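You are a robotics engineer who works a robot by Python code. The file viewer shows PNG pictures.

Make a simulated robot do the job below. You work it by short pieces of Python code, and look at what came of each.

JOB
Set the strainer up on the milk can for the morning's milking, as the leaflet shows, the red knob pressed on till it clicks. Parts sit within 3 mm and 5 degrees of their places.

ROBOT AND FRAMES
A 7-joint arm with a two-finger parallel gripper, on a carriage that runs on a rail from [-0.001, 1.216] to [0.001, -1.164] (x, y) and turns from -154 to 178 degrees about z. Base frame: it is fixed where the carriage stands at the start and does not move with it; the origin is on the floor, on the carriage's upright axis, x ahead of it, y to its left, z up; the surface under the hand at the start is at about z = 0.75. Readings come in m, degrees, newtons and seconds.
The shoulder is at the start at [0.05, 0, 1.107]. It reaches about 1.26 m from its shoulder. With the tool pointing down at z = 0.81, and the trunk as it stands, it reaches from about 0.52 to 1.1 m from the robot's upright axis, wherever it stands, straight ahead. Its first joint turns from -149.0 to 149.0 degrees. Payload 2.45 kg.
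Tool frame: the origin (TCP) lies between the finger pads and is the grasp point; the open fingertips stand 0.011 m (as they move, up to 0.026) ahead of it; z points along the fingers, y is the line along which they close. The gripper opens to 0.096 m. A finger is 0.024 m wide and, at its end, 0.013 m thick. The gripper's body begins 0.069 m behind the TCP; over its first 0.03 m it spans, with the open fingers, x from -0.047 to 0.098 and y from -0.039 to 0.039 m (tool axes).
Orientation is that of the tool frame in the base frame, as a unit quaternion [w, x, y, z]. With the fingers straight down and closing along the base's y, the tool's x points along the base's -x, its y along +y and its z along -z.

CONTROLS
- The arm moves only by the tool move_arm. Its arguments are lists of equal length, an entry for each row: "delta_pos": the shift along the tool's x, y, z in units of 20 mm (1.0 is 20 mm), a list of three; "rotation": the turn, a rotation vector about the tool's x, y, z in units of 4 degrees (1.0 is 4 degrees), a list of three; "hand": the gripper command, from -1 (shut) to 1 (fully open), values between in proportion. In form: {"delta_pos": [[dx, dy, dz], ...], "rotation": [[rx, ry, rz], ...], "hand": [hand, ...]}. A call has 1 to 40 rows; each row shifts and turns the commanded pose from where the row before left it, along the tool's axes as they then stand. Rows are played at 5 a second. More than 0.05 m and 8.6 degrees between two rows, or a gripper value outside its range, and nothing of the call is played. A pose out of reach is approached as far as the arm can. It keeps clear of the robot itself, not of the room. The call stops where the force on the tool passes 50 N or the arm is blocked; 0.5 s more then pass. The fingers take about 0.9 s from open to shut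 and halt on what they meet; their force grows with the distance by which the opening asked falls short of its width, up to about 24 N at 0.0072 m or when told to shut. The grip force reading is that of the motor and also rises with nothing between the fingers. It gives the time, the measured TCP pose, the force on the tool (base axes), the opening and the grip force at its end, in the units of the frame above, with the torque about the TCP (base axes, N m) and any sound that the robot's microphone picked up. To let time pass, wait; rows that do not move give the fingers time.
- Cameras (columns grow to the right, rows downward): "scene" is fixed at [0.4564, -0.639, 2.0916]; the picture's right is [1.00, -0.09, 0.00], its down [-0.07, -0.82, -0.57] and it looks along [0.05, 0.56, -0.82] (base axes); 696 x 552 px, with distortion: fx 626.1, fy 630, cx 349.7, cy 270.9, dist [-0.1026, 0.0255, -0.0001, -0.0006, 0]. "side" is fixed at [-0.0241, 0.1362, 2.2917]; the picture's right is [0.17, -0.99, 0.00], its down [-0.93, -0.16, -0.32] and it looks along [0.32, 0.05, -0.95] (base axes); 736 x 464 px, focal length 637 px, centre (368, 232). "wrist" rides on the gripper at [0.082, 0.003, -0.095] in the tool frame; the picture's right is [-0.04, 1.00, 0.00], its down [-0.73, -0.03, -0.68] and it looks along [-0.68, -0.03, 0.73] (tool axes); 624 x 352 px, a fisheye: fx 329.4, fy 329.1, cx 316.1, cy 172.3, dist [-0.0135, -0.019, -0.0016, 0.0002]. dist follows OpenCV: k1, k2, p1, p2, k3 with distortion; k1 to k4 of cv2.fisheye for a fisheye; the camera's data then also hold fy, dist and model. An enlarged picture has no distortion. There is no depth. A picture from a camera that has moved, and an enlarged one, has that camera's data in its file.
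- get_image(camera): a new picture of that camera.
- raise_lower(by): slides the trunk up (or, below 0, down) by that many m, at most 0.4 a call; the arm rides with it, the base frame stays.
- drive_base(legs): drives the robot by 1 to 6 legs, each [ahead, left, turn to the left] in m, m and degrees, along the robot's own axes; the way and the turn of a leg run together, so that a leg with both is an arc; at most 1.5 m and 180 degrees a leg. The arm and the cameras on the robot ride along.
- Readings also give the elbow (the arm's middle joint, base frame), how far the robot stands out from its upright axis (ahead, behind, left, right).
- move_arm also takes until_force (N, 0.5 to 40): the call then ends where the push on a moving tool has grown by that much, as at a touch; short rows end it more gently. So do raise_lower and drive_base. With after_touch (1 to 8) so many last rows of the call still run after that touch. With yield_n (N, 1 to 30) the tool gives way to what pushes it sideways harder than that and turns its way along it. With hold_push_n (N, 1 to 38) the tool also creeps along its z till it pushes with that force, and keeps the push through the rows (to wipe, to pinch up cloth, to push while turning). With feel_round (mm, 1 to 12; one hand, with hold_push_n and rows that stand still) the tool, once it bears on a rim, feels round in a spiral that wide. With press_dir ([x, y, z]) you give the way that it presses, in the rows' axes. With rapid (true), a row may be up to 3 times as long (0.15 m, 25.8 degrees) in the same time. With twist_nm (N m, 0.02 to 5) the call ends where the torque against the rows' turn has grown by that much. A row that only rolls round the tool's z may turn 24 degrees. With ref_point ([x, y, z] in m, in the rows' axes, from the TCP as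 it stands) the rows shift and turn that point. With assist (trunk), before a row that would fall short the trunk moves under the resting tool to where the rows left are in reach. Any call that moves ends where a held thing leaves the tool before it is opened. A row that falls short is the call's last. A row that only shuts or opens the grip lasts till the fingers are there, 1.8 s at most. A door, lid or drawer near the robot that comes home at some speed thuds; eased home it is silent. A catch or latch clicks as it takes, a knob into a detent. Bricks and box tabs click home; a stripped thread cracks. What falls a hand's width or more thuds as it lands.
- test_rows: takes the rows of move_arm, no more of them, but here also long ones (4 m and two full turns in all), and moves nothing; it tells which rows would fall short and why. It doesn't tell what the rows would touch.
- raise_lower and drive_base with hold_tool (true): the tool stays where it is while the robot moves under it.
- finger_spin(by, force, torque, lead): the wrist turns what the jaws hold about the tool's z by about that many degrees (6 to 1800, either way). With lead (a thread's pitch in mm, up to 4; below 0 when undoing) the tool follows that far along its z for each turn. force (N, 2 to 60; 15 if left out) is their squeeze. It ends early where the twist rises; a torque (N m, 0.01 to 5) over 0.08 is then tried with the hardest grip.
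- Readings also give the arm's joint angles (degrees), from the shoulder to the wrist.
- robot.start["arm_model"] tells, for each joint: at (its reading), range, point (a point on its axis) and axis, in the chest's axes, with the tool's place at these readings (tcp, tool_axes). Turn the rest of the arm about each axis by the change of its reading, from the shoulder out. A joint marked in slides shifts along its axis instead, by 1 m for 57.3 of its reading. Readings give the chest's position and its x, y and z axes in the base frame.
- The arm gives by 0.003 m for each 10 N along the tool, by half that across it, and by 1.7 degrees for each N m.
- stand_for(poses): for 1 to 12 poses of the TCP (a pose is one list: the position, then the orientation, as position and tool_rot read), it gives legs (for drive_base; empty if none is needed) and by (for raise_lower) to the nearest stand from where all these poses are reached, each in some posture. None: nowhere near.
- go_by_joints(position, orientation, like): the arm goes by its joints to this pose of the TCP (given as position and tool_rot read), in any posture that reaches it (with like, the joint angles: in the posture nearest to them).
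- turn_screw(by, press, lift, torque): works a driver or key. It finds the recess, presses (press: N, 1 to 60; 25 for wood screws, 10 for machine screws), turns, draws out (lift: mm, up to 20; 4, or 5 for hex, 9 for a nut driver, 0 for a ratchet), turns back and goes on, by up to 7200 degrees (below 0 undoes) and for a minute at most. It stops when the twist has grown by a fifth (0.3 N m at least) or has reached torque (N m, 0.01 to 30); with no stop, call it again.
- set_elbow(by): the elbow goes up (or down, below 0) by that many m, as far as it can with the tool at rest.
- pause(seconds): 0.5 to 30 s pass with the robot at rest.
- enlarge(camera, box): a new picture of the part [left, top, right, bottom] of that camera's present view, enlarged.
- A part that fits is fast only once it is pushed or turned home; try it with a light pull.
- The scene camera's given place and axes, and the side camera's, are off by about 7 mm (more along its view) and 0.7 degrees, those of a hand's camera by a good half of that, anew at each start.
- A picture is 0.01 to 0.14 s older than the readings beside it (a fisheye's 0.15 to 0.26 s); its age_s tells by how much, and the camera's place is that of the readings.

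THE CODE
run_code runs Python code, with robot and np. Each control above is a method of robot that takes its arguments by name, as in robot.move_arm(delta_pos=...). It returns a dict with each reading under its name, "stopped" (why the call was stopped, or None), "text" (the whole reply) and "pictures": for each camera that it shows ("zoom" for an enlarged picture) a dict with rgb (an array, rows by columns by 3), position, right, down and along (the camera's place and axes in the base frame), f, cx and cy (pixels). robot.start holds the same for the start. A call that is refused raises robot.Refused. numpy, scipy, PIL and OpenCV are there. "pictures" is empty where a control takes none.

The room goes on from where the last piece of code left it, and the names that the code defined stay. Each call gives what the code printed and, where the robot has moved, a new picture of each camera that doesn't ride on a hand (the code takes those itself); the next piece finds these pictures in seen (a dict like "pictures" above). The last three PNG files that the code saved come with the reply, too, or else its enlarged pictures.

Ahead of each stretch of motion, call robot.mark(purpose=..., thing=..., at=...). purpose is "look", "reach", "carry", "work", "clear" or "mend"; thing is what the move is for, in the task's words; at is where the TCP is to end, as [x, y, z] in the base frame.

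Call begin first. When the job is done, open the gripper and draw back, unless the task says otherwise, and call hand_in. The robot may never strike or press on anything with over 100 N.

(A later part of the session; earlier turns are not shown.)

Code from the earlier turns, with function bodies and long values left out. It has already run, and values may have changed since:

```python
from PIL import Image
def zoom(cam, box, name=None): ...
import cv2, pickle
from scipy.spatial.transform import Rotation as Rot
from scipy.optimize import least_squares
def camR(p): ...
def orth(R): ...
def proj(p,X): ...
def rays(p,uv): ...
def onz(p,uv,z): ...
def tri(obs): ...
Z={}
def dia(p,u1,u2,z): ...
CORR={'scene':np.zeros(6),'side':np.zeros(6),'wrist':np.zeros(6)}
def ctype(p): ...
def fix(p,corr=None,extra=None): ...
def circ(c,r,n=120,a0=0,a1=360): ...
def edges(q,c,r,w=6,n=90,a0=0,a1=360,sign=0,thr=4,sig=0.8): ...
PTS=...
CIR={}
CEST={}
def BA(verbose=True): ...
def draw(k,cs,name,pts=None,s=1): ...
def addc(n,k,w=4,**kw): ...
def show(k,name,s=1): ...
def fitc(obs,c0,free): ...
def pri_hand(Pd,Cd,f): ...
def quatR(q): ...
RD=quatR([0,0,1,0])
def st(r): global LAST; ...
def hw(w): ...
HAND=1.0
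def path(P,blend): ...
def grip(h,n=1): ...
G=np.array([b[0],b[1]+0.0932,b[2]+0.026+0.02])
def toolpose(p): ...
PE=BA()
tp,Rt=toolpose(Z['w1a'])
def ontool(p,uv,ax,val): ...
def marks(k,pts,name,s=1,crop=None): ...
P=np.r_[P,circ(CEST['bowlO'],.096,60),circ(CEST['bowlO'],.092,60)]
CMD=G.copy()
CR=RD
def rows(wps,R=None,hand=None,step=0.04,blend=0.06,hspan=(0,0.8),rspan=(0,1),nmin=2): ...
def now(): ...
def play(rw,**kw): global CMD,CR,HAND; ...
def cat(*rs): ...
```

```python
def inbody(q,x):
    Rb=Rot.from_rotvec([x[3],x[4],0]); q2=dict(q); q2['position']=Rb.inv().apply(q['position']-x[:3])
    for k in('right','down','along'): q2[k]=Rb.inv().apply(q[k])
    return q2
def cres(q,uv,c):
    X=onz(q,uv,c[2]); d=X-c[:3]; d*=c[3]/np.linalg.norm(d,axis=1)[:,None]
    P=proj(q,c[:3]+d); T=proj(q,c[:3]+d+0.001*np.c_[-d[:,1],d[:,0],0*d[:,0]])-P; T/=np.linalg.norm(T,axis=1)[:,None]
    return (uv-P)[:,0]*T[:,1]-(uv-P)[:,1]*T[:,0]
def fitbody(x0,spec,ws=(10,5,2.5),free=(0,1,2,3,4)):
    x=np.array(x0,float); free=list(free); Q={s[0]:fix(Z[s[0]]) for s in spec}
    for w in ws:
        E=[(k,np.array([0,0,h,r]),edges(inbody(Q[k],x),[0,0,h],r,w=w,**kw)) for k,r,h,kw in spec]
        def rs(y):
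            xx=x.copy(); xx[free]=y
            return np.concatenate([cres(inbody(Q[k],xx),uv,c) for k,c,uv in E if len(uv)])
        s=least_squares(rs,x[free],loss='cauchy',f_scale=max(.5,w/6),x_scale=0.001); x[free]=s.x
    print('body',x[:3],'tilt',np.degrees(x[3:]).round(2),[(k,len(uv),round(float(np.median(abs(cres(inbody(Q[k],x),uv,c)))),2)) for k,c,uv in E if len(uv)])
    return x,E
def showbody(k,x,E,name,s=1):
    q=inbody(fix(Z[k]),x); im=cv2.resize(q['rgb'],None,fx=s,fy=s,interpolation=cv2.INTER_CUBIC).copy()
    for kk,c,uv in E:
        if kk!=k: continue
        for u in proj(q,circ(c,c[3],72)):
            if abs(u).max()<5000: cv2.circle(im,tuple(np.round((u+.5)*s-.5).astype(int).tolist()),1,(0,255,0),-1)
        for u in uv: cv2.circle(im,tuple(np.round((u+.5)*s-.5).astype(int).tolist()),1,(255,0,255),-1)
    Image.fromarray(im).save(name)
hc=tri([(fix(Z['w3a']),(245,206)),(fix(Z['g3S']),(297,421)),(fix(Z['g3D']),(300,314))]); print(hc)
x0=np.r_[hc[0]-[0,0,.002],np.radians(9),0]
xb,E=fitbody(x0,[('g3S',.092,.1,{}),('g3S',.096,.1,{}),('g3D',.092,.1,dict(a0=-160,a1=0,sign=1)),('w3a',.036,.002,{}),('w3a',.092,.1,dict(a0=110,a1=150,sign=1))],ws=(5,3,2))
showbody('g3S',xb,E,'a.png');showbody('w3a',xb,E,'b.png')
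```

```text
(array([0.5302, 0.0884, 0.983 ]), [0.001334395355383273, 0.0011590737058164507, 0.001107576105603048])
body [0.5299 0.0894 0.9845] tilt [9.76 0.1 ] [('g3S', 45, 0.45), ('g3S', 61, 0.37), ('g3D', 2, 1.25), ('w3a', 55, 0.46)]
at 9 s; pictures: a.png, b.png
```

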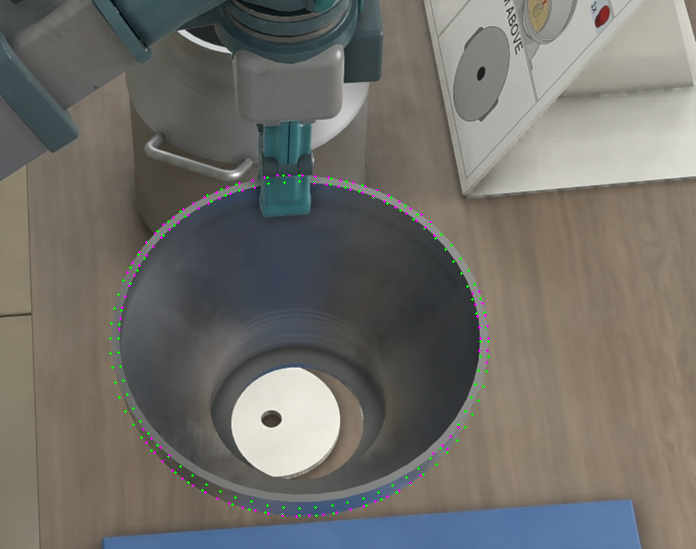

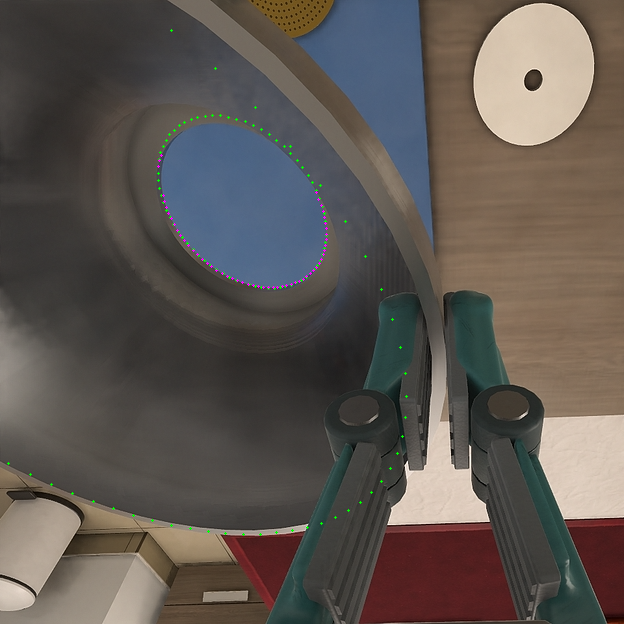

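```python
def fitpts(x0,obs,free=(0,1,2,3,4)):
    x=np.array(x0,float); free=list(free)
    def rs(y):
        xx=x.copy(); xx[free]=y
        return np.concatenate([cres(inbody(fix(Z[k]),xx),np.array(uv,float),np.array([0,0,h,r])) for k,r,h,uv in obs])
    s=least_squares(rs,x[free],x_scale=0.001); x[free]=s.x; print('pts',x[:3],np.degrees(x[3:]),s.fun.round(1)); return x
x1=fitpts(np.r_[.533,.088,.981,np.radians(5),0],[('g3S',.096,.1,[(300,501),(113,340),(487,340)]),('g3S',.092,.1,[(300,492)]),('g3D',.096,.1,[(509,258),(320,86)]),('w3a',.092,.1,[(168,0),(300,111)]),('w3a',.036,.004,[(210,124)]),('w3a',.036,0,[(268,288),(161,185)])])
xb,E=fitbody(x1,[('g3S',.092,.1,dict(sign=1)),('g3S',.096,.1,dict(a0=200,a1=340,sign=-1)),('g3D',.092,.1,dict(a0=-160,a1=0,sign=1)),('w3a',.036,.0,dict(a0=-110,a1=40)),('w3a',.036,.004,dict(a0=70,a1=220)),('w3a',.092,.1,dict(a0=110,a1=150,sign=1)),('w3a',.092,.1,dict(a0=-20,a1=40,sign=1))],ws=(3,2))
showbody('g3S',xb,E,'a.png');showbody('w3a',xb,E,'b.png')
```

```text
pts [0.532  0.0889 0.9832] [ 6.2305 -0.1277] [-0.2  0.2  2.8  1.5  1.   4.5  1.4 -0.3  2.1 -0.   0. ]
body [0.5314 0.0887 0.983 ] tilt [ 6.21 -0.33] [('g3S', 61, 0.25), ('g3S', 84, 0.13), ('g3D', 36, 0.62), ('w3a', 90, 0.13), ('w3a', 30, 0.54), ('w3a', 43, 0.78)]
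at 9 s; pictures: a.png, b.png
```

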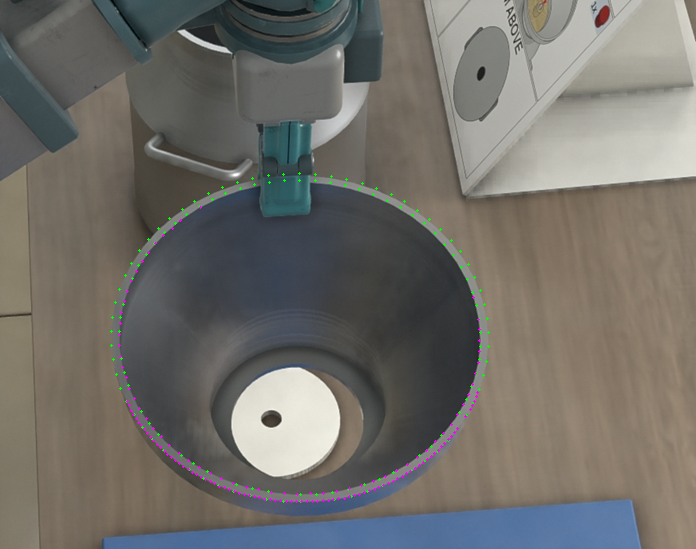

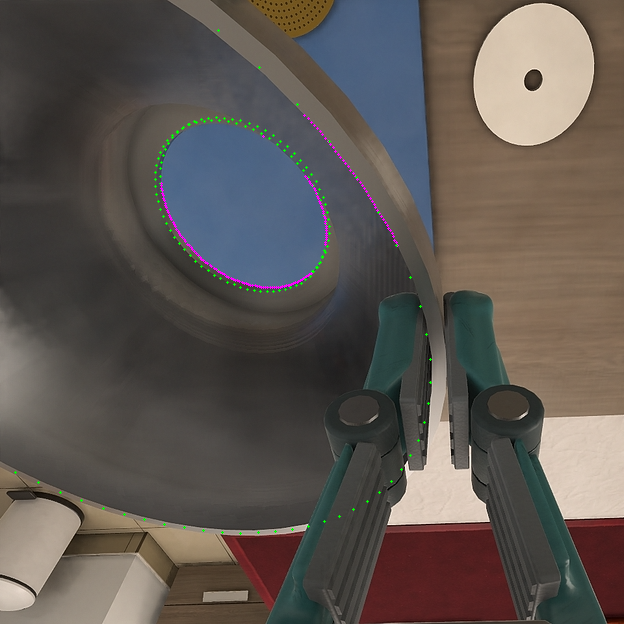

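```python
Z['w3b']=zoom('wrist',[330,0,624,200],'a.png')
Z['g3S2']=zoom('scene',[328,190,373,235],'b.png'); Z['g3D2']=zoom('side',[375,135,435,195],'c.png')
print({a:v for a,v in Z['w3b'].items() if a!='rgb'})
```

```text
{'position': array([0.4504, 0.1735, 1.1955]), 'right': array([0.0395, 0.9992, 0.0061]), 'down': array([ 0.7359, -0.0332,  0.6763]), 'along': array([ 0.6759, -0.0222, -0.7366]), 'f': 274.3, 'cx': 35.6, 'cy': 588.0, 'age_s': 0.221}
at 9 s; pictures: a.png, b.png, c.png
```

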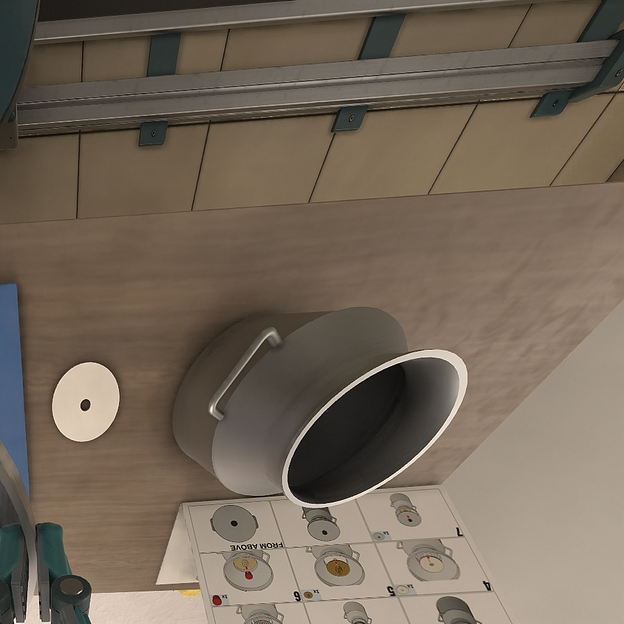

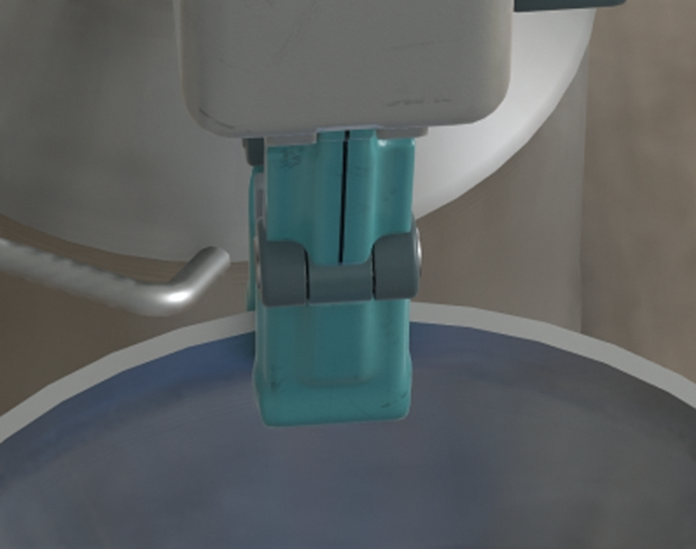

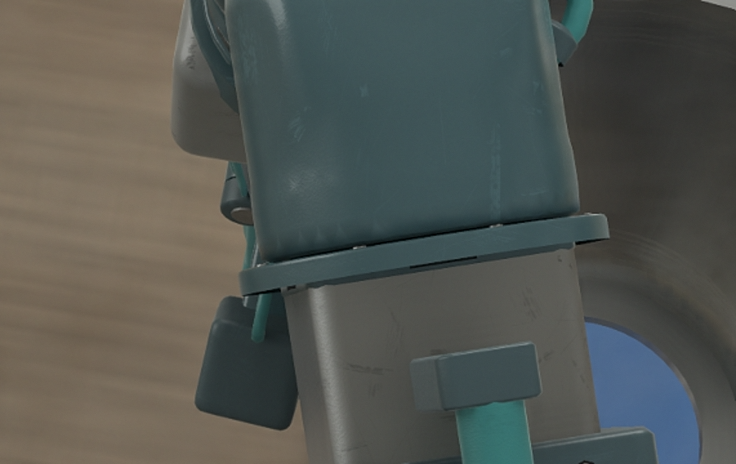

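```python
HF=[('w0','w0c',1,-1,(98,288)),('w0','w0c',1,1,(501,279)),('w0','armD',1,1,(215,210)),('w0','armS',0,-1,(350,367)),
('w1','w1a',1,-1,(315,409)),('w1','w1a',1,1,(552.5,402)),('w1','g1S2',0,-1,(361,300)),('w1','g1S2',1,-1,(289,304)),('w1','g1D',1,1,(265,228)),
('w3','w3a',1,-1,(359,409)),('w3','w3a',1,1,(508.5,404)),('w3','g3S2',0,-1,(340,268)),('w3','g3S2',1,-1,(257,271)),('w3','g3D2',1,1,(243,216))]
for n,k,kw in [('filtc','w3a',dict(sign=-1,a0=-120,a1=120)),('canI','w3b',dict(sign=1)),('canO','w3b',dict(sign=-1,a0=10,a1=330))]: print(len(addc(n,k,w=4,**kw)))
PTS['leafc'].append(('w3b',(184,503))); PTS['dot'].append(('w3b',(234,523.5)))
def BA(verbose=True):
    pn=list(PTS); cn=list(CIR)
    used=set(k for n in pn for k,_ in PTS[n])|set(k for n in cn for k in CIR[n])|set(h[1] for h in HF)
    gs=sorted(set(k[:-1] for k in used if k[0]=='w')); hg=sorted(set(h[0] for h in HF))
    TP={g:toolpose(Z[g+'a']) for g in gs}
    x0=np.r_[CORR['scene'],CORR['side'],CORR['wrist'],np.zeros(6*len(gs)),np.concatenate([tri([(fix(Z[k]),uv) for k,uv in PTS[n]])[0] for n in pn]),np.concatenate([CEST[n] for n in cn]),.014,np.tile([.03,-.025],len(hg))]
    o=18+6*len(gs); oh=o+3*len(pn)+4*len(cn)
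    def res(x,det=False):
        C={'scene':x[:6],'side':x[6:12],'wrist':x[12:18]}; F={}
        N={g:(x[18+6*i:][:3],Rot.from_rotvec(x[21+6*i:][:3])) for i,g in enumerate(gs)}
        def f(k):
            if k not in F:
                q=fix(Z[k],C)
                if k[0]=='w':
                    t,dR=N[k[:-1]]; tp=TP[k[:-1]][0]; q['position']=tp+t+dR.apply(q['position']-tp)
                    q['right'],q['down'],q['along']=dR.apply(camR(q))
                F[k]=q
            return F[k]
        R=[x[:6]/np.r_[.005,.005,.008,[np.radians(.5)]*3],x[6:12]/np.r_[.005,.005,.008,[np.radians(.5)]*3],x[12:18]/np.r_[.003,.003,.004,[np.radians(.4)]*3],x[18:o]/np.tile(np.r_[[.0005]*3,[np.radians(.1)]*3],len(gs))]; D={}
        Pd={n:x[o+3*i:][:3] for i,n in enumerate(pn)}; Cd={n:x[o+3*len(pn)+4*i:][:4] for i,n in enumerate(cn)}
        for n in pn:
            for k,uv in PTS[n]:
                e=proj(f(k),Pd[n])[0]-uv; R.append(e/1.2); D[n,k]=e
        for n in cn:
            for k,uv in CIR[n].items():
                e=cres(f(k),uv,Cd[n]); D[n,k]=(len(e),float(np.median(abs(e))))
                e=np.sign(e)*np.sqrt(np.log1p((e/0.7)**2)); R.append(e*np.sqrt(10/max(len(e),10)))
        for g,k,sx,sy,uv in HF:
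            yz=x[oh+1+2*hg.index(g):][:2]; t,dR=N[g]; X=TP[g][0]+t+(dR*TP[g][1]).apply([sx*x[oh],sy*yz[0],yz[1]])
            e=proj(f(k),X)[0]-uv; R.append(e/1.2); D['h',k,sx,sy]=e
        if det: return D,Pd,Cd
        return np.concatenate(R)
    s=least_squares(res,x0,x_scale=0.001,max_nfev=25); x=s.x
    CORR.update({'scene':x[:6],'side':x[6:12],'wrist':x[12:18]})
    D,Pd,Cd=res(x,True); CEST.update(Cd)
    sd=np.sqrt(np.diag(np.linalg.inv(s.jac.T@s.jac)))
    if verbose:
        for i,c in enumerate(CORR): print(c,(CORR[c][:3]*1000).round(1),np.degrees(CORR[c][3:]).round(2),'sd',(sd[6*i:][:3]*1000).round(1),np.degrees(sd[6*i+3:][:3]).round(2))
        for i,g in enumerate(gs): print(g,(x[18+6*i:][:3]*1000).round(1),np.degrees(x[21+6*i:][:3]).round(2))
        for i,n in enumerate(pn): print(n,Pd[n],(sd[o+3*i:][:3]*1000).round(1),max(abs(D[n,k]).max() for k,_ in PTS[n]).round(1))
        for i,n in enumerate(cn): print(n,Cd[n],(sd[o+3*len(pn)+4*i:][:4]*1000).round(1),[round(D[n,k][1],2) for k in CIR[n]])
        print('hand',x[oh:],[D['h',k,sx,sy].round(1).tolist() for g,k,sx,sy,uv in HF])
    return Pd
PE=BA()
```

```text
90
86
84
scene [ 7.6  3.9 -8.9] [0.3  0.11 0.29] sd [2.1 2.2 3.3] [0.07 0.08 0.1 ]
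side [ 4.9 -3.8  0.2] [0.2  0.21 0.36] sd [2.1 2.  3.6] [0.07 0.08 0.11]
wrist [ 2.  -0.3  1.2] [ 0.84 -0.07 -0.14] sd [0.2 2.  2.1] [0.09 0.1  0.1 ]
w0 [-0.  -0.2  0.3] [0.06 0.07 0.1 ]
w1 [0.4 0.  0.3] [0.   0.02 0.04]
w3 [-0.5  0.3 -0.6] [ 0.   -0.14 -0.21]
knob [ 0.5048 -0.1632  0.7821] [0.9 1.  3.3] 0.7
pin [ 0.4252 -0.1353  0.8025] [0.9 1.  3.2] 0.6
lidknob [ 0.7409 -0.1696  0.8   ] [0.9 1.  3.2] 1.5
filt [0.5296 0.2435 0.7551] [0.6 0.9 3.4] 0.1
brasstop [0.4512 0.0674 0.7822] [0.7 0.8 3.2] 0.1
matc [ 0.7549 -0.2771  0.7563] [1.2 1.3 3.6] 0.9
leafc [0.6793 0.4202 0.752 ] [0.9 1.  3.5] 3.0
dot [0.6983 0.4966 0.7943] [1.1 1.9 4.1] 0.8
dot2 [0.7096 0.6429 0.8051] [1.5 5.4 6.4] 0.2
cap [0.6683 0.3964 1.1336] [0.8 0.7 3. ] 0.0
tabc [ 0.895  -0.292   0.7485] [1.5 1.7 3.5] 0.3
perf [ 0.4247 -0.1356  0.7618  0.0459] [0.9 1.  3.1 0.1] [0.06, 0.04]
filtc [0.5294 0.2435 0.7552 0.0449] [0.6 0.5 3.1 0.1] [0.1, 0.15, 0.22, 0.15, 0.13]
brass [0.4511 0.0671 0.7615 0.045 ] [0.7 0.6 3.1 0.1] [0.12, 0.15, 0.11]
bowlO [0.6898 0.0788 0.8582 0.0957] [0.5 0.5 3.1 0.2] [0.3, 0.15, 0.16, 0.48]
bowlI [0.6897 0.0789 0.8582 0.0916] [0.5 0.5 3.1 0.2] [0.2, 0.15, 0.1, 0.58]
hole [0.6898 0.0789 0.7623 0.0358] [0.5 0.5 3.1 0.1] [0.12, 0.07, 0.16, 0.17]
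canO [0.5308 0.4448 0.95   0.0578] [0.6 0.6 3.  0.1] [0.15, 0.09, 0.14, 0.1]
canI [0.5308 0.4447 0.9501 0.0536] [0.6 0.6 3.  0.1] [0.26, 0.16, 0.21, 0.17, 0.09]
lid [ 0.7414 -0.1696  0.7681  0.0969] [0.9 1.  3.2 0.2] [0.12, 0.08, 0.23]
hand [ 0.0135  0.0606 -0.0366  0.0246 -0.0202  0.0154 -0.0207] [[0.7, 1.6], [-1.0, -0.8], [-0.9, -0.9], [-0.0, 0.6], [-1.3, -1.0], [0.9, -1.6], [0.2, -1.7], [0.4, -0.7], [0.2, 0.5], [-1.5, -0.7], [0.0, -0.5], [-0.2, -1.4], [1.3, 0.7], [1.2, -0.2]]
at 9 s; pictures: none, as the robot has not moved
```

```python
RO,RI,RH=.0957,.0916,.0358
xb,E=fitbody(xb,[('g3S',RI,.1,dict(sign=1)),('g3S',RO,.1,dict(a0=200,a1=340,sign=-1)),('g3D',RI,.1,dict(a0=-160,a1=0,sign=1)),('w3a',RH,.0,dict(a0=-110,a1=40)),('w3a',RH,.004,dict(a0=70,a1=220)),('w3a',RI,.1,dict(a0=110,a1=150,sign=1)),('w3a',RI,.1,dict(a0=-20,a1=40,sign=1))],ws=(5,4,3,2))
showbody('w3a',xb,E,'c.png')
tp3,Rt3=toolpose(Z['w3a']); xb3=xb.copy()
r=robot.drive_base(legs=[[0,0.365,0]]); st(r); print(r['robot x, y, heading'])
tp,Rt=now(); print(tp,np.degrees((Rt*RD.inv()).as_rotvec()))
Z['w4a']=zoom('wrist',[100,0,420,260],'a.png');Z['g4S']=zoom('scene',[280,95,400,205],'b.png');Z['g4D']=zoom('side',[190,100,350,230])
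```

```text
body [0.5322 0.0885 0.9813] tilt [ 5.71 -0.1 ] [('g3S', 86, 0.21), ('g3S', 83, 0.15), ('g3D', 89, 0.69), ('w3a', 90, 0.19), ('w3a', 85, 0.67), ('w3a', 80, 0.32)]
t 12.2 pos [0.5311 0.5254 1.1007] rot [-0.34  0.23  0.11] F [0.1, 0.4, 0.1] M [-0.02, 0.03, -0.01] w 0.0 gf 18.9 stop stopped in leg 1: the held thing left the tool; the commanded pose is now the measured one
  > stopped in leg 1: the held thing left the tool; the commanded pose is now the measured one
[-0.002, 0.3545, 0.1]
[0.5318 0.5239 1.1018] [-0.4531  0.1856  0.0223]
at 12 s; pictures: scene, side, c.png, a.png, b.png
```

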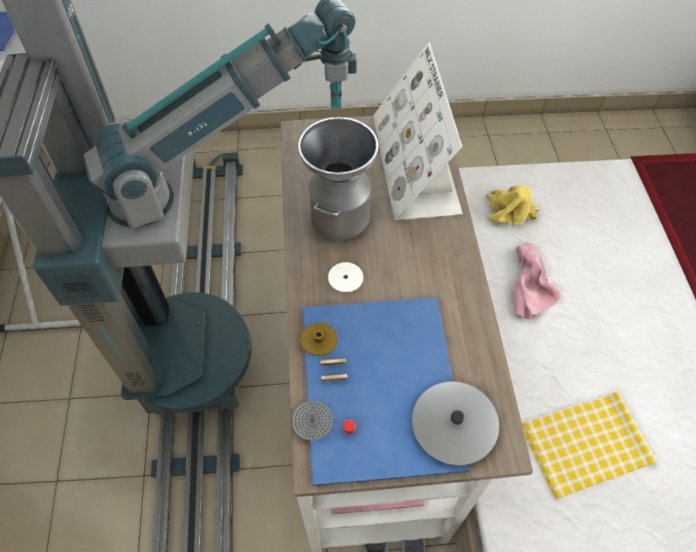

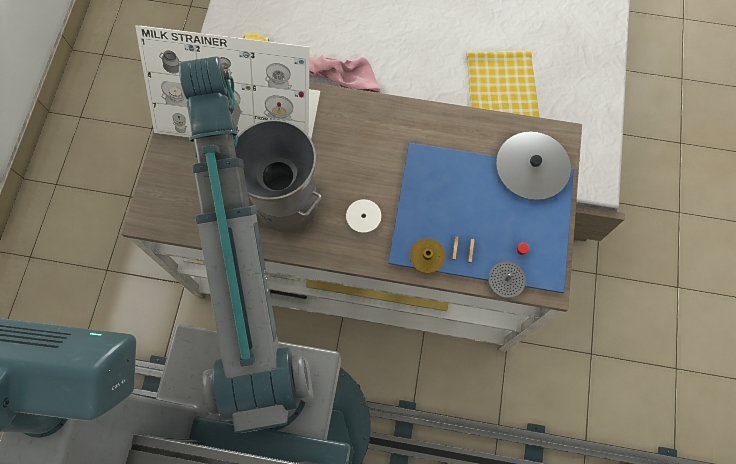

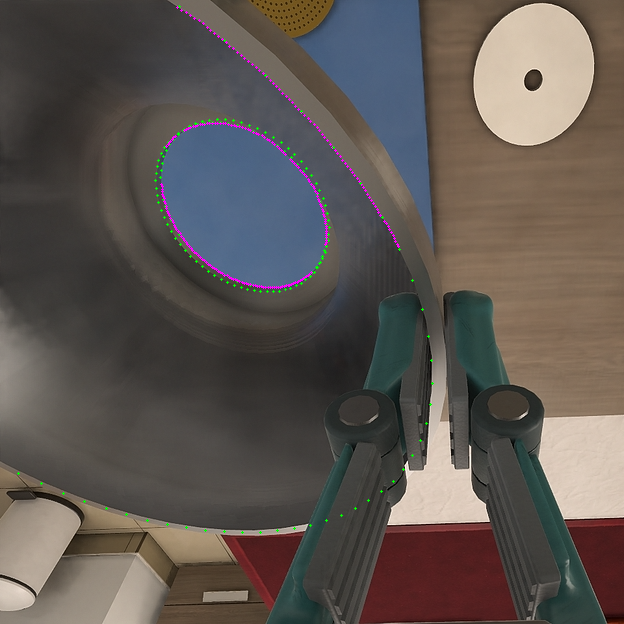

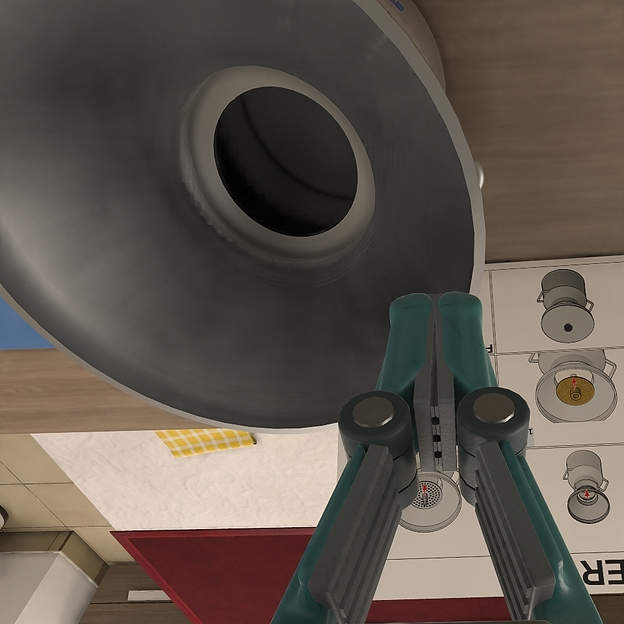

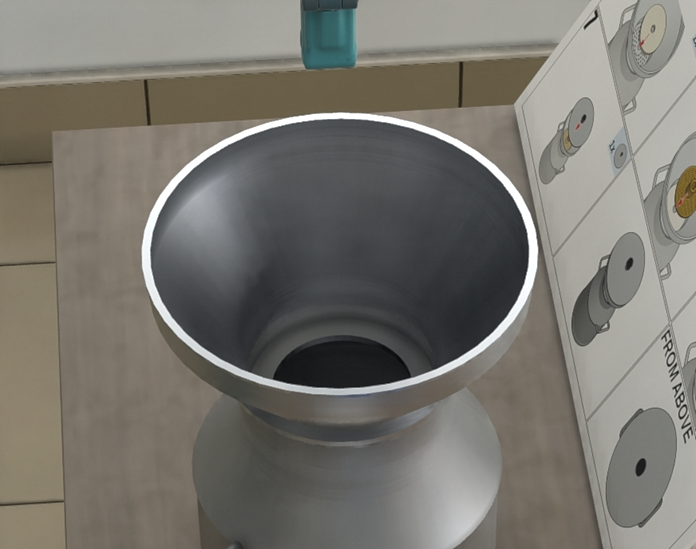

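```python
print(r['text'])
CMD=tp.copy(); CR=Rt
cc=CEST['canO']
x1=fitpts(np.r_[cc[0],cc[1],.925,0,0],[('g4S',RO,.1,[(340,113),(142,250),(538,250),(345,394)]),('w4a',RH,.004,[(260,87),(357,190)]),('w4a',RI,.1,[(474,240)])])
xb,E=fitbody(x1,[('g4S',RI,.1,dict(sign=1)),('g4S',RO,.1,dict(sign=-1)),('g4D',RI,.1,dict(a0=-190,a1=40,sign=1)),('w4a',RH,.004,dict(sign=1)),('w4a',RI,.1,dict(a0=90,a1=150,sign=1))],ws=(5,4,3,2))
xb_,E_=fitbody(xb,[('g4S',RI,.1,dict(sign=1)),('g4S',RO,.1,dict(sign=-1)),('g4D',RI,.1,dict(a0=-190,a1=40,sign=1))],ws=(3,2))
showbody('g4D',xb,E,'a.png')
Z['canS4']=zoom('scene',[285,140,405,250],'b.png')
Image.fromarray(((Z['canS4']['rgb'].astype(int)+Z['canS']['rgb'])//2).astype('uint8')).save('c.png')
```

```text
clock: 12.2
position: [0.5311, 0.5254, 1.1007]
tool_rot: [-0.002, -0.001, 1.0, -0.003]
contact_force: [0.1, 0.4, 0.1]
moment: [-0.02, 0.03, -0.01]
gripper_width: 0.0
gripper_force: 18.9
joint angles: [-19.7, 112.4, 3.8, 1.5, -0.3, -112.7, 19.6]
elbow: [0.4469, 0.4937, 1.2784]
trunk travel left (down, up): [-0.612, 0.098]
robot x, y, heading: [-0.002, 0.3545, 0.1]
stands out: [0.579, 0.218, 1.073, 1.727]
chest position: [0.0004, 0.3533, 1.1065]
chest axes: [[1.0, 0.0016, 0.0], [-0.0016, 1.0, 0.0], [0.0, 0.0, 1.0]]
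stopped in leg 1: the held thing left the tool; the commanded pose is now the measured one
pts [0.5305 0.4444 0.9252] [-0.2222 -0.6717] [ 0.3 -0.3 -0.2  0.3 -0.1 -0.6  0.4]
body [0.53   0.4444 0.9259] tilt [ 0.01 -0.38] [('g4S', 74, 0.39), ('g4S', 87, 0.36), ('g4D', 82, 0.52), ('w4a', 90, 0.16), ('w4a', 67, 0.46)]
body [0.5289 0.4446 0.9253] tilt [-0.12  0.08] [('g4S', 90, 0.25), ('g4S', 90, 0.23), ('g4D', 90, 0.03)]
at 12 s; pictures: a.png, b.png, c.png
```

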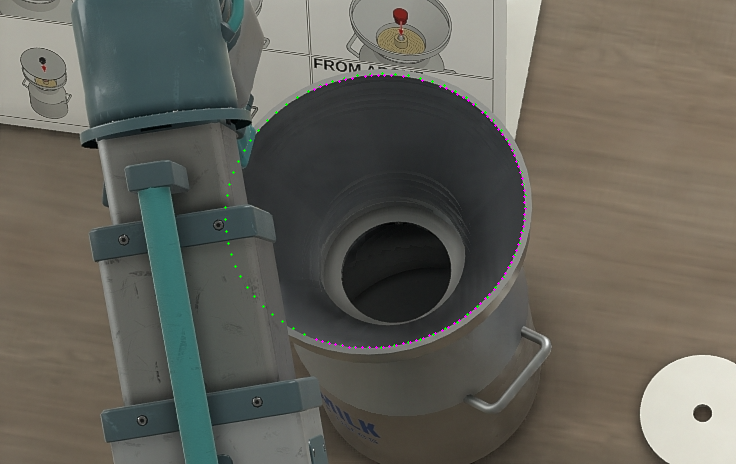

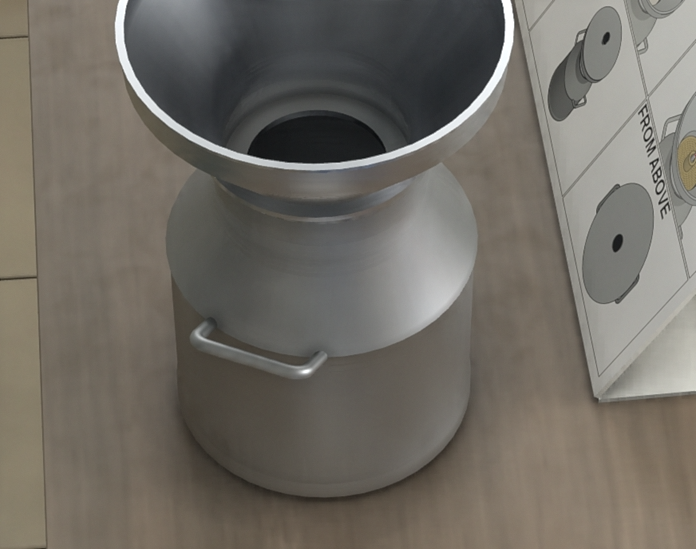

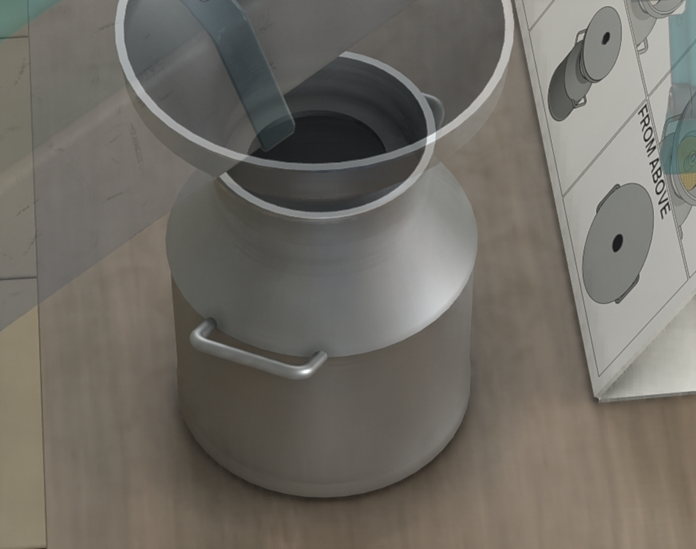

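```python
pf=CEST['perf']
rw=rows([[.525,.28,1.09],[pf[0],pf[1],.90],[pf[0],pf[1],.845]],R=RD,hand=hw(0.034),blend=0.08)
print(robot.test_rows(**rw)['text'],len(rw['hand']))
robot.mark(purpose="reach",thing="perforated disc",at=[float(pf[0]),float(pf[1]),0.797])
r=play(rw)
Z['w5a']=zoom('wrist',[200,20,430,220],'a.png');Z['g5D']=zoom('side',[200,105,350,215],'b.png');Z['g5S']=zoom('scene',[285,105,395,200])
xp,E=fitbody(np.r_[pf[:3],0,0],[('w5a',.0459,0,dict(a0=40,a1=320))],ws=(10,5,2),free=(0,1,2)); showbody('w5a',xp,E,'a.png')
xb,E=fitbody(xb,[('g5S',RI,.1,dict(sign=1)),('g5S',RO,.1,dict(sign=-1)),('g5D',RI,.1,dict(sign=1)),('g5D',RH,.004,dict(sign=1))],ws=(3,2))
```

```text
every row is in reach 21
t 16.9 pos [ 0.4226 -0.1342  0.8438] rot [0.11 0.   0.11] F [-0.4, 0.3, 0.4] M [0.0, -0.03, 0.01] w 0.0343 gf 0.1 stop None
  > joints allow a turn about the tool's z of: [220.0, -120.0]
   cmd [ 0.4247 -0.1356  0.845 ] cam-pose [ 0.4229 -0.1356  0.8465] [ 0.03 -0.02  0.23]
body [ 0.424  -0.1362  0.7598] tilt [0. 0.] [('w5a', 59, 0.23)]
body [0.5289 0.4447 0.9252] tilt [-0.1   0.08] [('g5S', 90, 0.27), ('g5S', 90, 0.04), ('g5D', 90, 0.23), ('g5D', 90, 0.22)]
at 17 s; pictures: scene, side, b.png, a.png
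```

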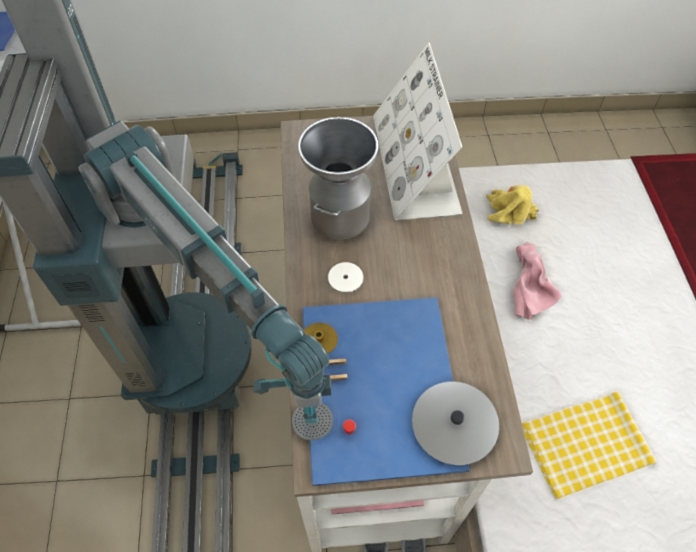

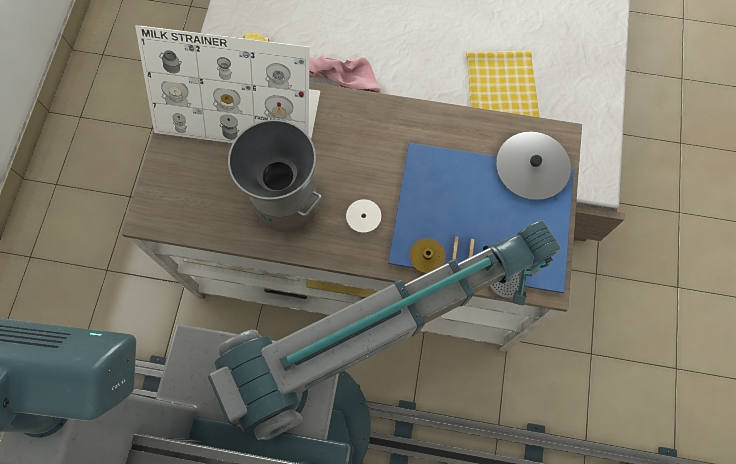

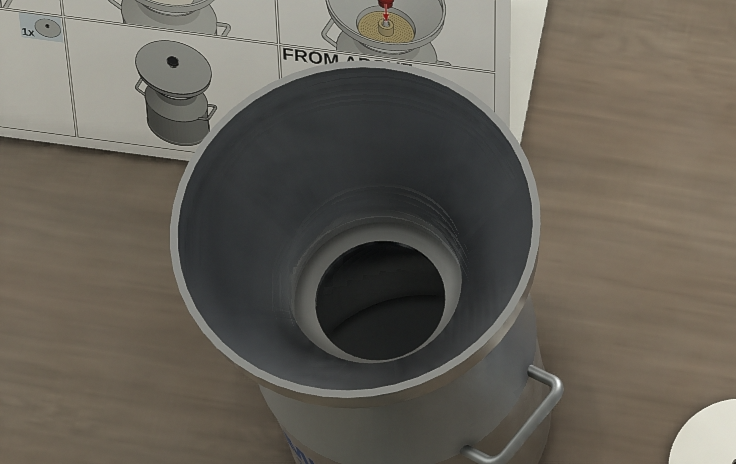

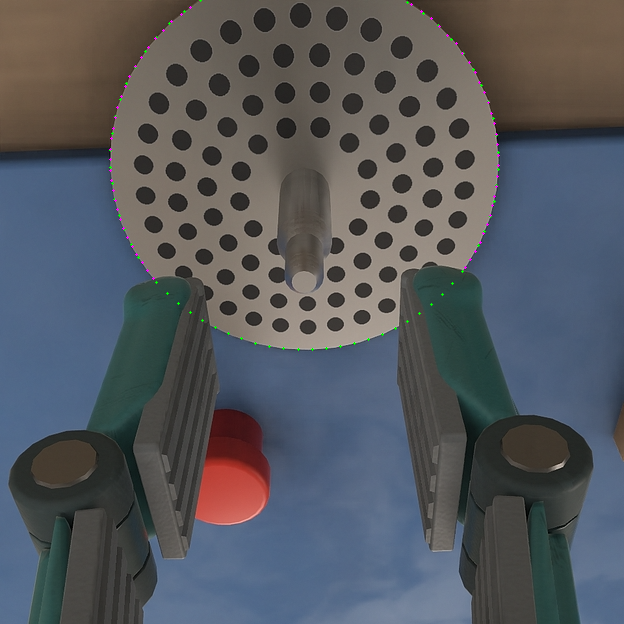

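```python
q=fix(Z['w5a'])
def onx(q,uv,x):
    d=rays(q,uv)[0]; return q['position']+d*(x-q['position'][0])/d[0]
print('pin top',onx(q,(304,282),xp[0]),'shoulder',onx(q,(278,238),xp[0]),onx(q,(331,238),xp[0]),'tip',onx(q,(285,273),xp[0]),onx(q,(324,273),xp[0]))
play(rows([[CMD[0]+.0005,CMD[1]-.0006,.7965]],step=0.02,hand=hw(.026)))
grip(-1)
Z['w6a']=zoom('wrist',[170,20,460,270],'a.png');Z['g6S']=zoom('scene',[280,380,380,460],'b.png')
```

```text
pin top [ 0.424  -0.136   0.8009] shoulder [ 0.424  -0.1418  0.7821] [ 0.424  -0.1302  0.783 ] tip [ 0.424  -0.1399  0.7971] [ 0.424  -0.1319  0.7976]
t 18.5 pos [ 0.424  -0.1368  0.7947] rot [0.11 0.   0.11] F [0.6, 0.5, 0.5] M [0.0, 0.02, 0.01] w 0.0267 gf 0.1 stop None
  > joints allow a turn about the tool's z of: [220.0, -120.0]
   cmd [ 0.4252 -0.1362  0.7965] cam-pose [ 0.4258 -0.1359  0.7943] [ 0.09 -0.03  0.2 ]
t 19.2 pos [ 0.424  -0.1368  0.7946] rot [0.11 0.   0.11] F [-0.4, -0.2, 0.0] M [-0.01, -0.01, -0.03] w 0.012 gf 23.9 stop None
  > mean force: [-0.07, -0.07, 0.27]
  > joints allow a turn about the tool's z of: [220.0, -120.0]
   cmd [ 0.4252 -0.1362  0.7965] cam-pose [ 0.4258 -0.1359  0.7943] [ 0.09 -0.03  0.2 ]
at 19 s; pictures: scene, side, a.png, b.png
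```

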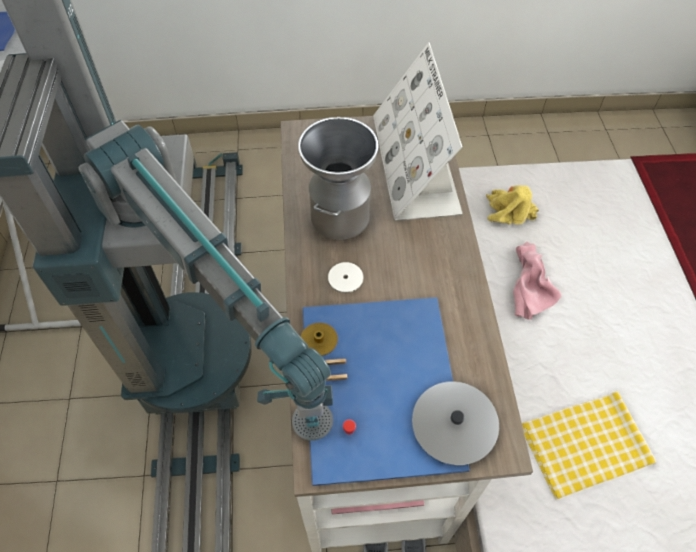

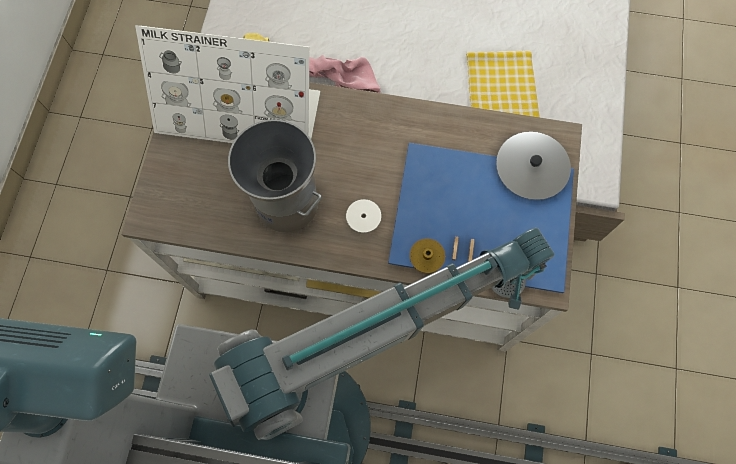

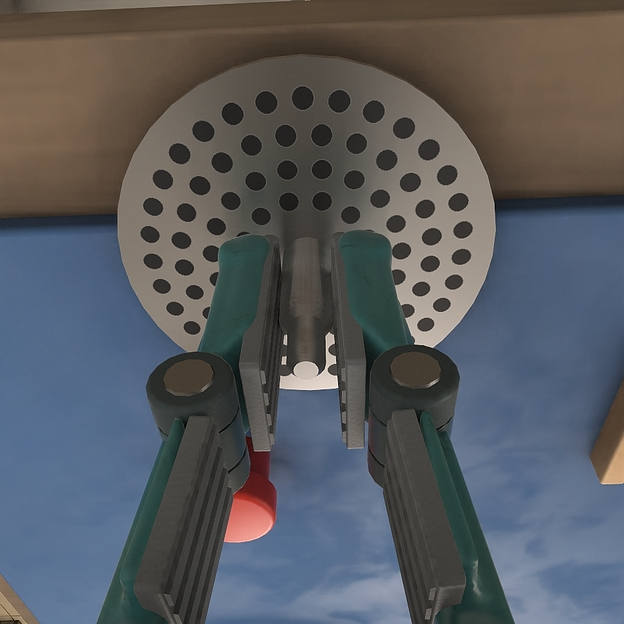

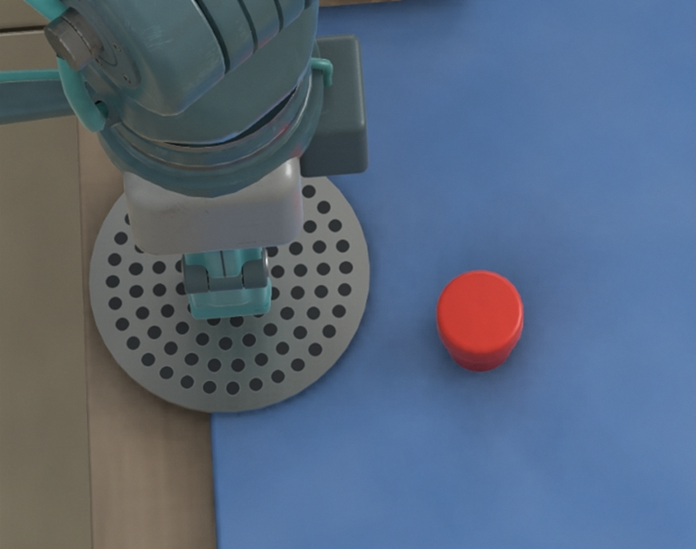

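```python
def intool(k,x):
    tp,Rt=toolpose(Z[k]); o=Rt.inv().apply(x[:3]-tp); n=Rt.inv().apply(Rot.from_rotvec([x[3],x[4],0]).apply([0,0,1]))
    o=RD.apply(o); n=RD.apply(n); print('  rel. to tool (base-like axes) mm',(o*1000).round(2),'normal deg',np.degrees(n[:2]).round(2)); return o
tp,Rt=toolpose(Z['w6a'])
xp,E=fitbody(np.r_[tp+[0,0,-.034],0,0],[('w6a',.0457,0,dict(a0=60,a1=300))],ws=(10,5,2),free=(0,1,2)); op=intool('w6a',xp)
CMD=CMD+[-.001,.0003,-.001]
B=np.array([.529,.4446,0.9253])
rw=rows([[CMD[0],CMD[1],.88],[.515,.27,1.10],[B[0],B[1],1.10],[B[0],B[1],1.01]],step=0.035,blend=0.06)
print(robot.test_rows(**rw)['text'],len(rw['hand']))
robot.mark(purpose="carry",thing="perforated disc",at=[0.53,0.445,0.967])
r=play(rw)
Z['w7a']=zoom('wrist',[170,20,460,270],'a.png');Z['w7b']=zoom('wrist',[40,0,590,260],'b.png');Z['g7S']=zoom('scene',[285,105,395,200],'c.png');Z['g7D']=zoom('side',[200,105,350,215])
```

```text
body [ 0.4249 -0.1359  0.7602] tilt [0. 0.] [('w6a', 80, 0.18)]
  rel. to tool (base-like axes) mm [ -0.92  -0.08 -34.15] normal deg [0.03 0.09]
every row is in reach 25
t 24.8 pos [0.5297 0.4429 1.0085] rot [0.11 0.   0.11] F [-0.6, 0.0, -0.1] M [0.04, -0.02, 0.01] w 0.012 gf 24.6 stop None
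  > joints allow a turn about the tool's z of: [160.0, -180.0]
   cmd [0.529  0.4446 1.01  ] cam-pose [0.5299 0.4431 1.0084] [ 0.15 -0.02  0.19]
at 25 s; pictures: scene, side, a.png, b.png, c.png
```

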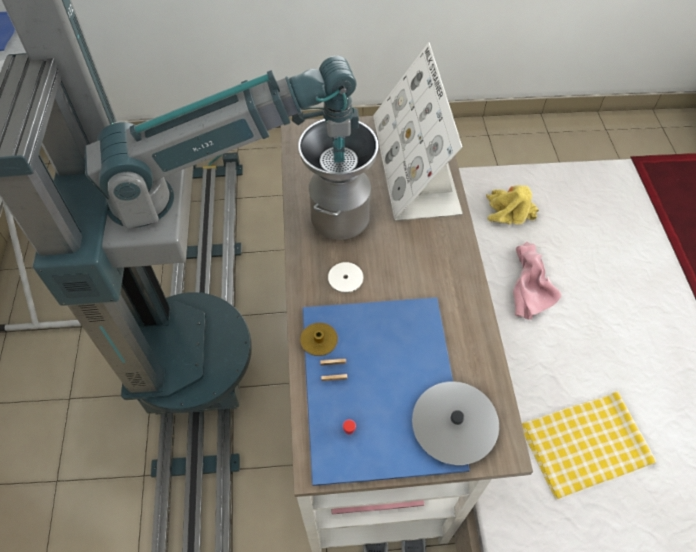

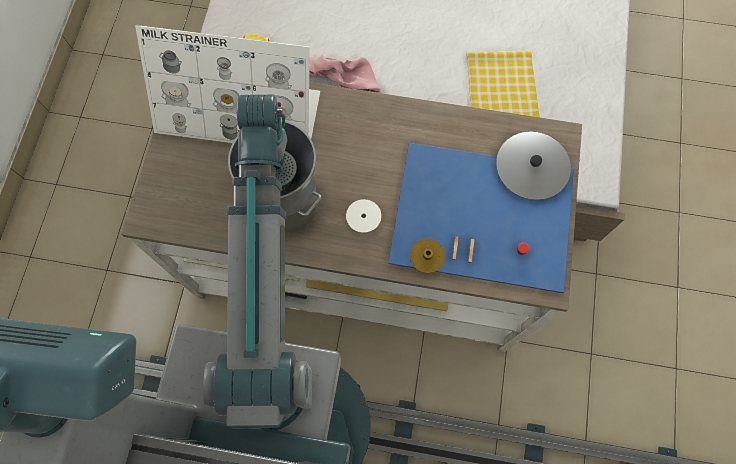

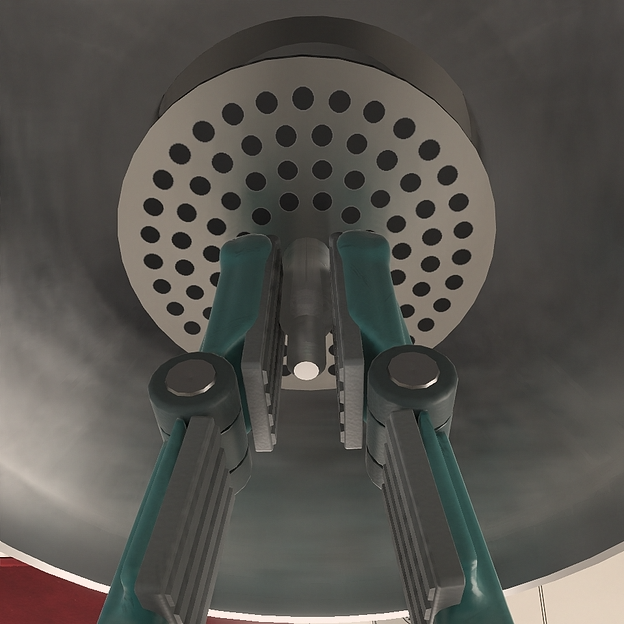

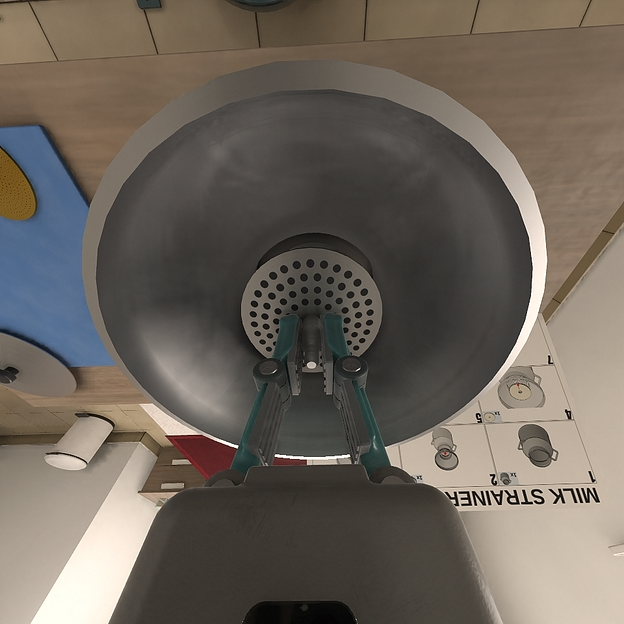

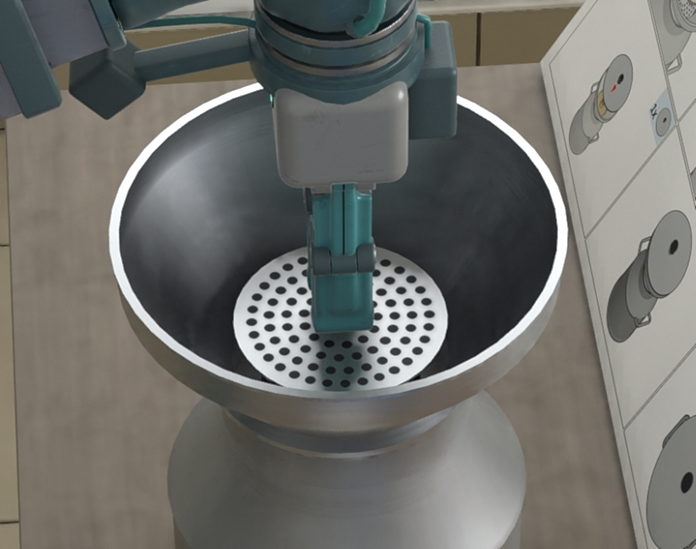

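```python
tp,Rt=toolpose(Z['w7a'])
xp,E=fitbody(np.r_[tp+op,0,0],[('w7a',.0457,0,dict(a0=60,a1=300,sign=-1))],ws=(4,2),free=(0,1,2)); op=intool('w7a',xp)
xw,E=fitbody(np.r_[B,0,0],[('w7b',RI,.1,dict(a0=25,a1=335,sign=1,thr=2))],ws=(6,3,2),free=(0,1,2)); showbody('w7b',xw,E,'a.png')
xp2,E=fitbody(xp,[('g7S',.0457,0,dict(a0=-50,a1=60,sign=-1)),('g7S',.0457,0,dict(a0=115,a1=220,sign=-1)),('g7D',.0457,0,dict(a0=-160,a1=-40,sign=-1))],ws=(4,2),free=(0,1,2)); showbody('g7D',xp2,E,'b.png')
print('throat',fitc([(fix(Z['w7a']),[(310,16),(159,108),(470,110),(222,41),(400,36)])],[B[0],B[1],.951,.047],[0,1,3]))
```

```text
body [0.5291 0.4432 0.9743] tilt [0. 0.] [('w7a', 90, 0.24)]
  rel. to tool (base-like axes) mm [ -0.82  -0.02 -34.15] normal deg [0.02 0.15]
body [0.5289 0.4449 0.9227] tilt [0. 0.] [('w7b', 85, 0.06)]
body [0.529  0.4425 0.9753] tilt [0. 0.] [('g7S', 90, 0.56), ('g7S', 90, 0.43), ('g7D', 84, 0.02)]
throat (array([0.5276, 0.4452, 0.951 , 0.0459]), 0.04102018896369464)
at 25 s; pictures: a.png, b.png
```

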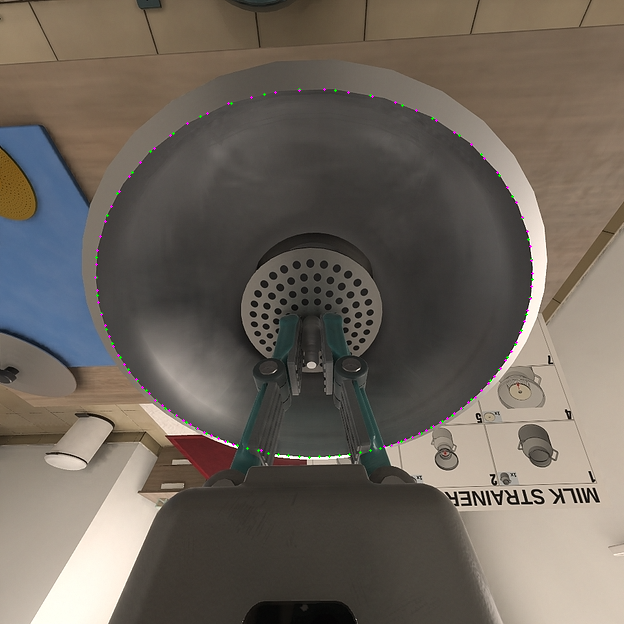

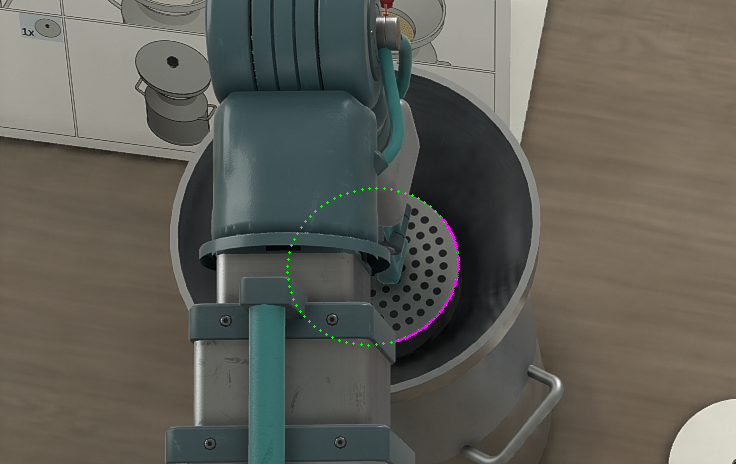

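```python
c0=CMD.copy()
rw=rows([c0+[.0005,.0019,-.015],c0+[.0008,.0019,-.048]],step=0.005,blend=0.005)
r=play(rw,until_force=4)
Z['w8a']=zoom('wrist',[170,20,460,270],'a.png');Z['w8b']=zoom('wrist',[40,0,590,260],'b.png');Z['g8S']=zoom('scene',[285,105,395,200],'c.png')
tp,Rt=toolpose(Z['w8a'])
xp,E=fitbody(np.r_[tp+op,0,0],[('w8a',.0457,0,dict(a0=60,a1=300,sign=-1))],ws=(4,2),free=(0,1,2)); intool('w8a',xp)
xw,E=fitbody(np.r_[B,0,0],[('w8b',RI,.1,dict(a0=25,a1=335,sign=1,thr=2))],ws=(12,6,3,2),free=(0,1,2))
print(c0+[.0008,.0019,0])
```

```text
t 27.8 pos [0.53   0.4479 0.9649] rot [ 0.11 -0.11  0.11] F [-0.6, 0.4, 0.3] M [0.0, -0.04, 0.01] w 0.012 gf 24.4 stop stopped in row 12: the force on the tool changed by as much as was asked; the commanded pose now lies on the row's line, as far along as the tool got
  > joints allow a turn about the tool's z of: [160.0, -180.0]
  > stopped in row 12: the force on the tool changed by as much as was asked; the commanded pose now lies on the row's line, as far along as the tool got
   cmd [0.5298 0.4465 0.962 ] cam-pose [0.5303 0.4477 0.9666] [ 0.06 -0.09  0.27]
body [0.5297 0.4476 0.9323] tilt [0. 0.] [('w8a', 29, 0.16)]
  rel. to tool (base-like axes) mm [ -0.65  -0.15 -34.33] normal deg [0.09 0.06]
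body [0.5299 0.4457 0.9249] tilt [0. 0.] [('w8b', 37, 0.23)]
[0.5298 0.4465 1.01  ]
at 28 s; pictures: scene, side, a.png, b.png, c.png
```

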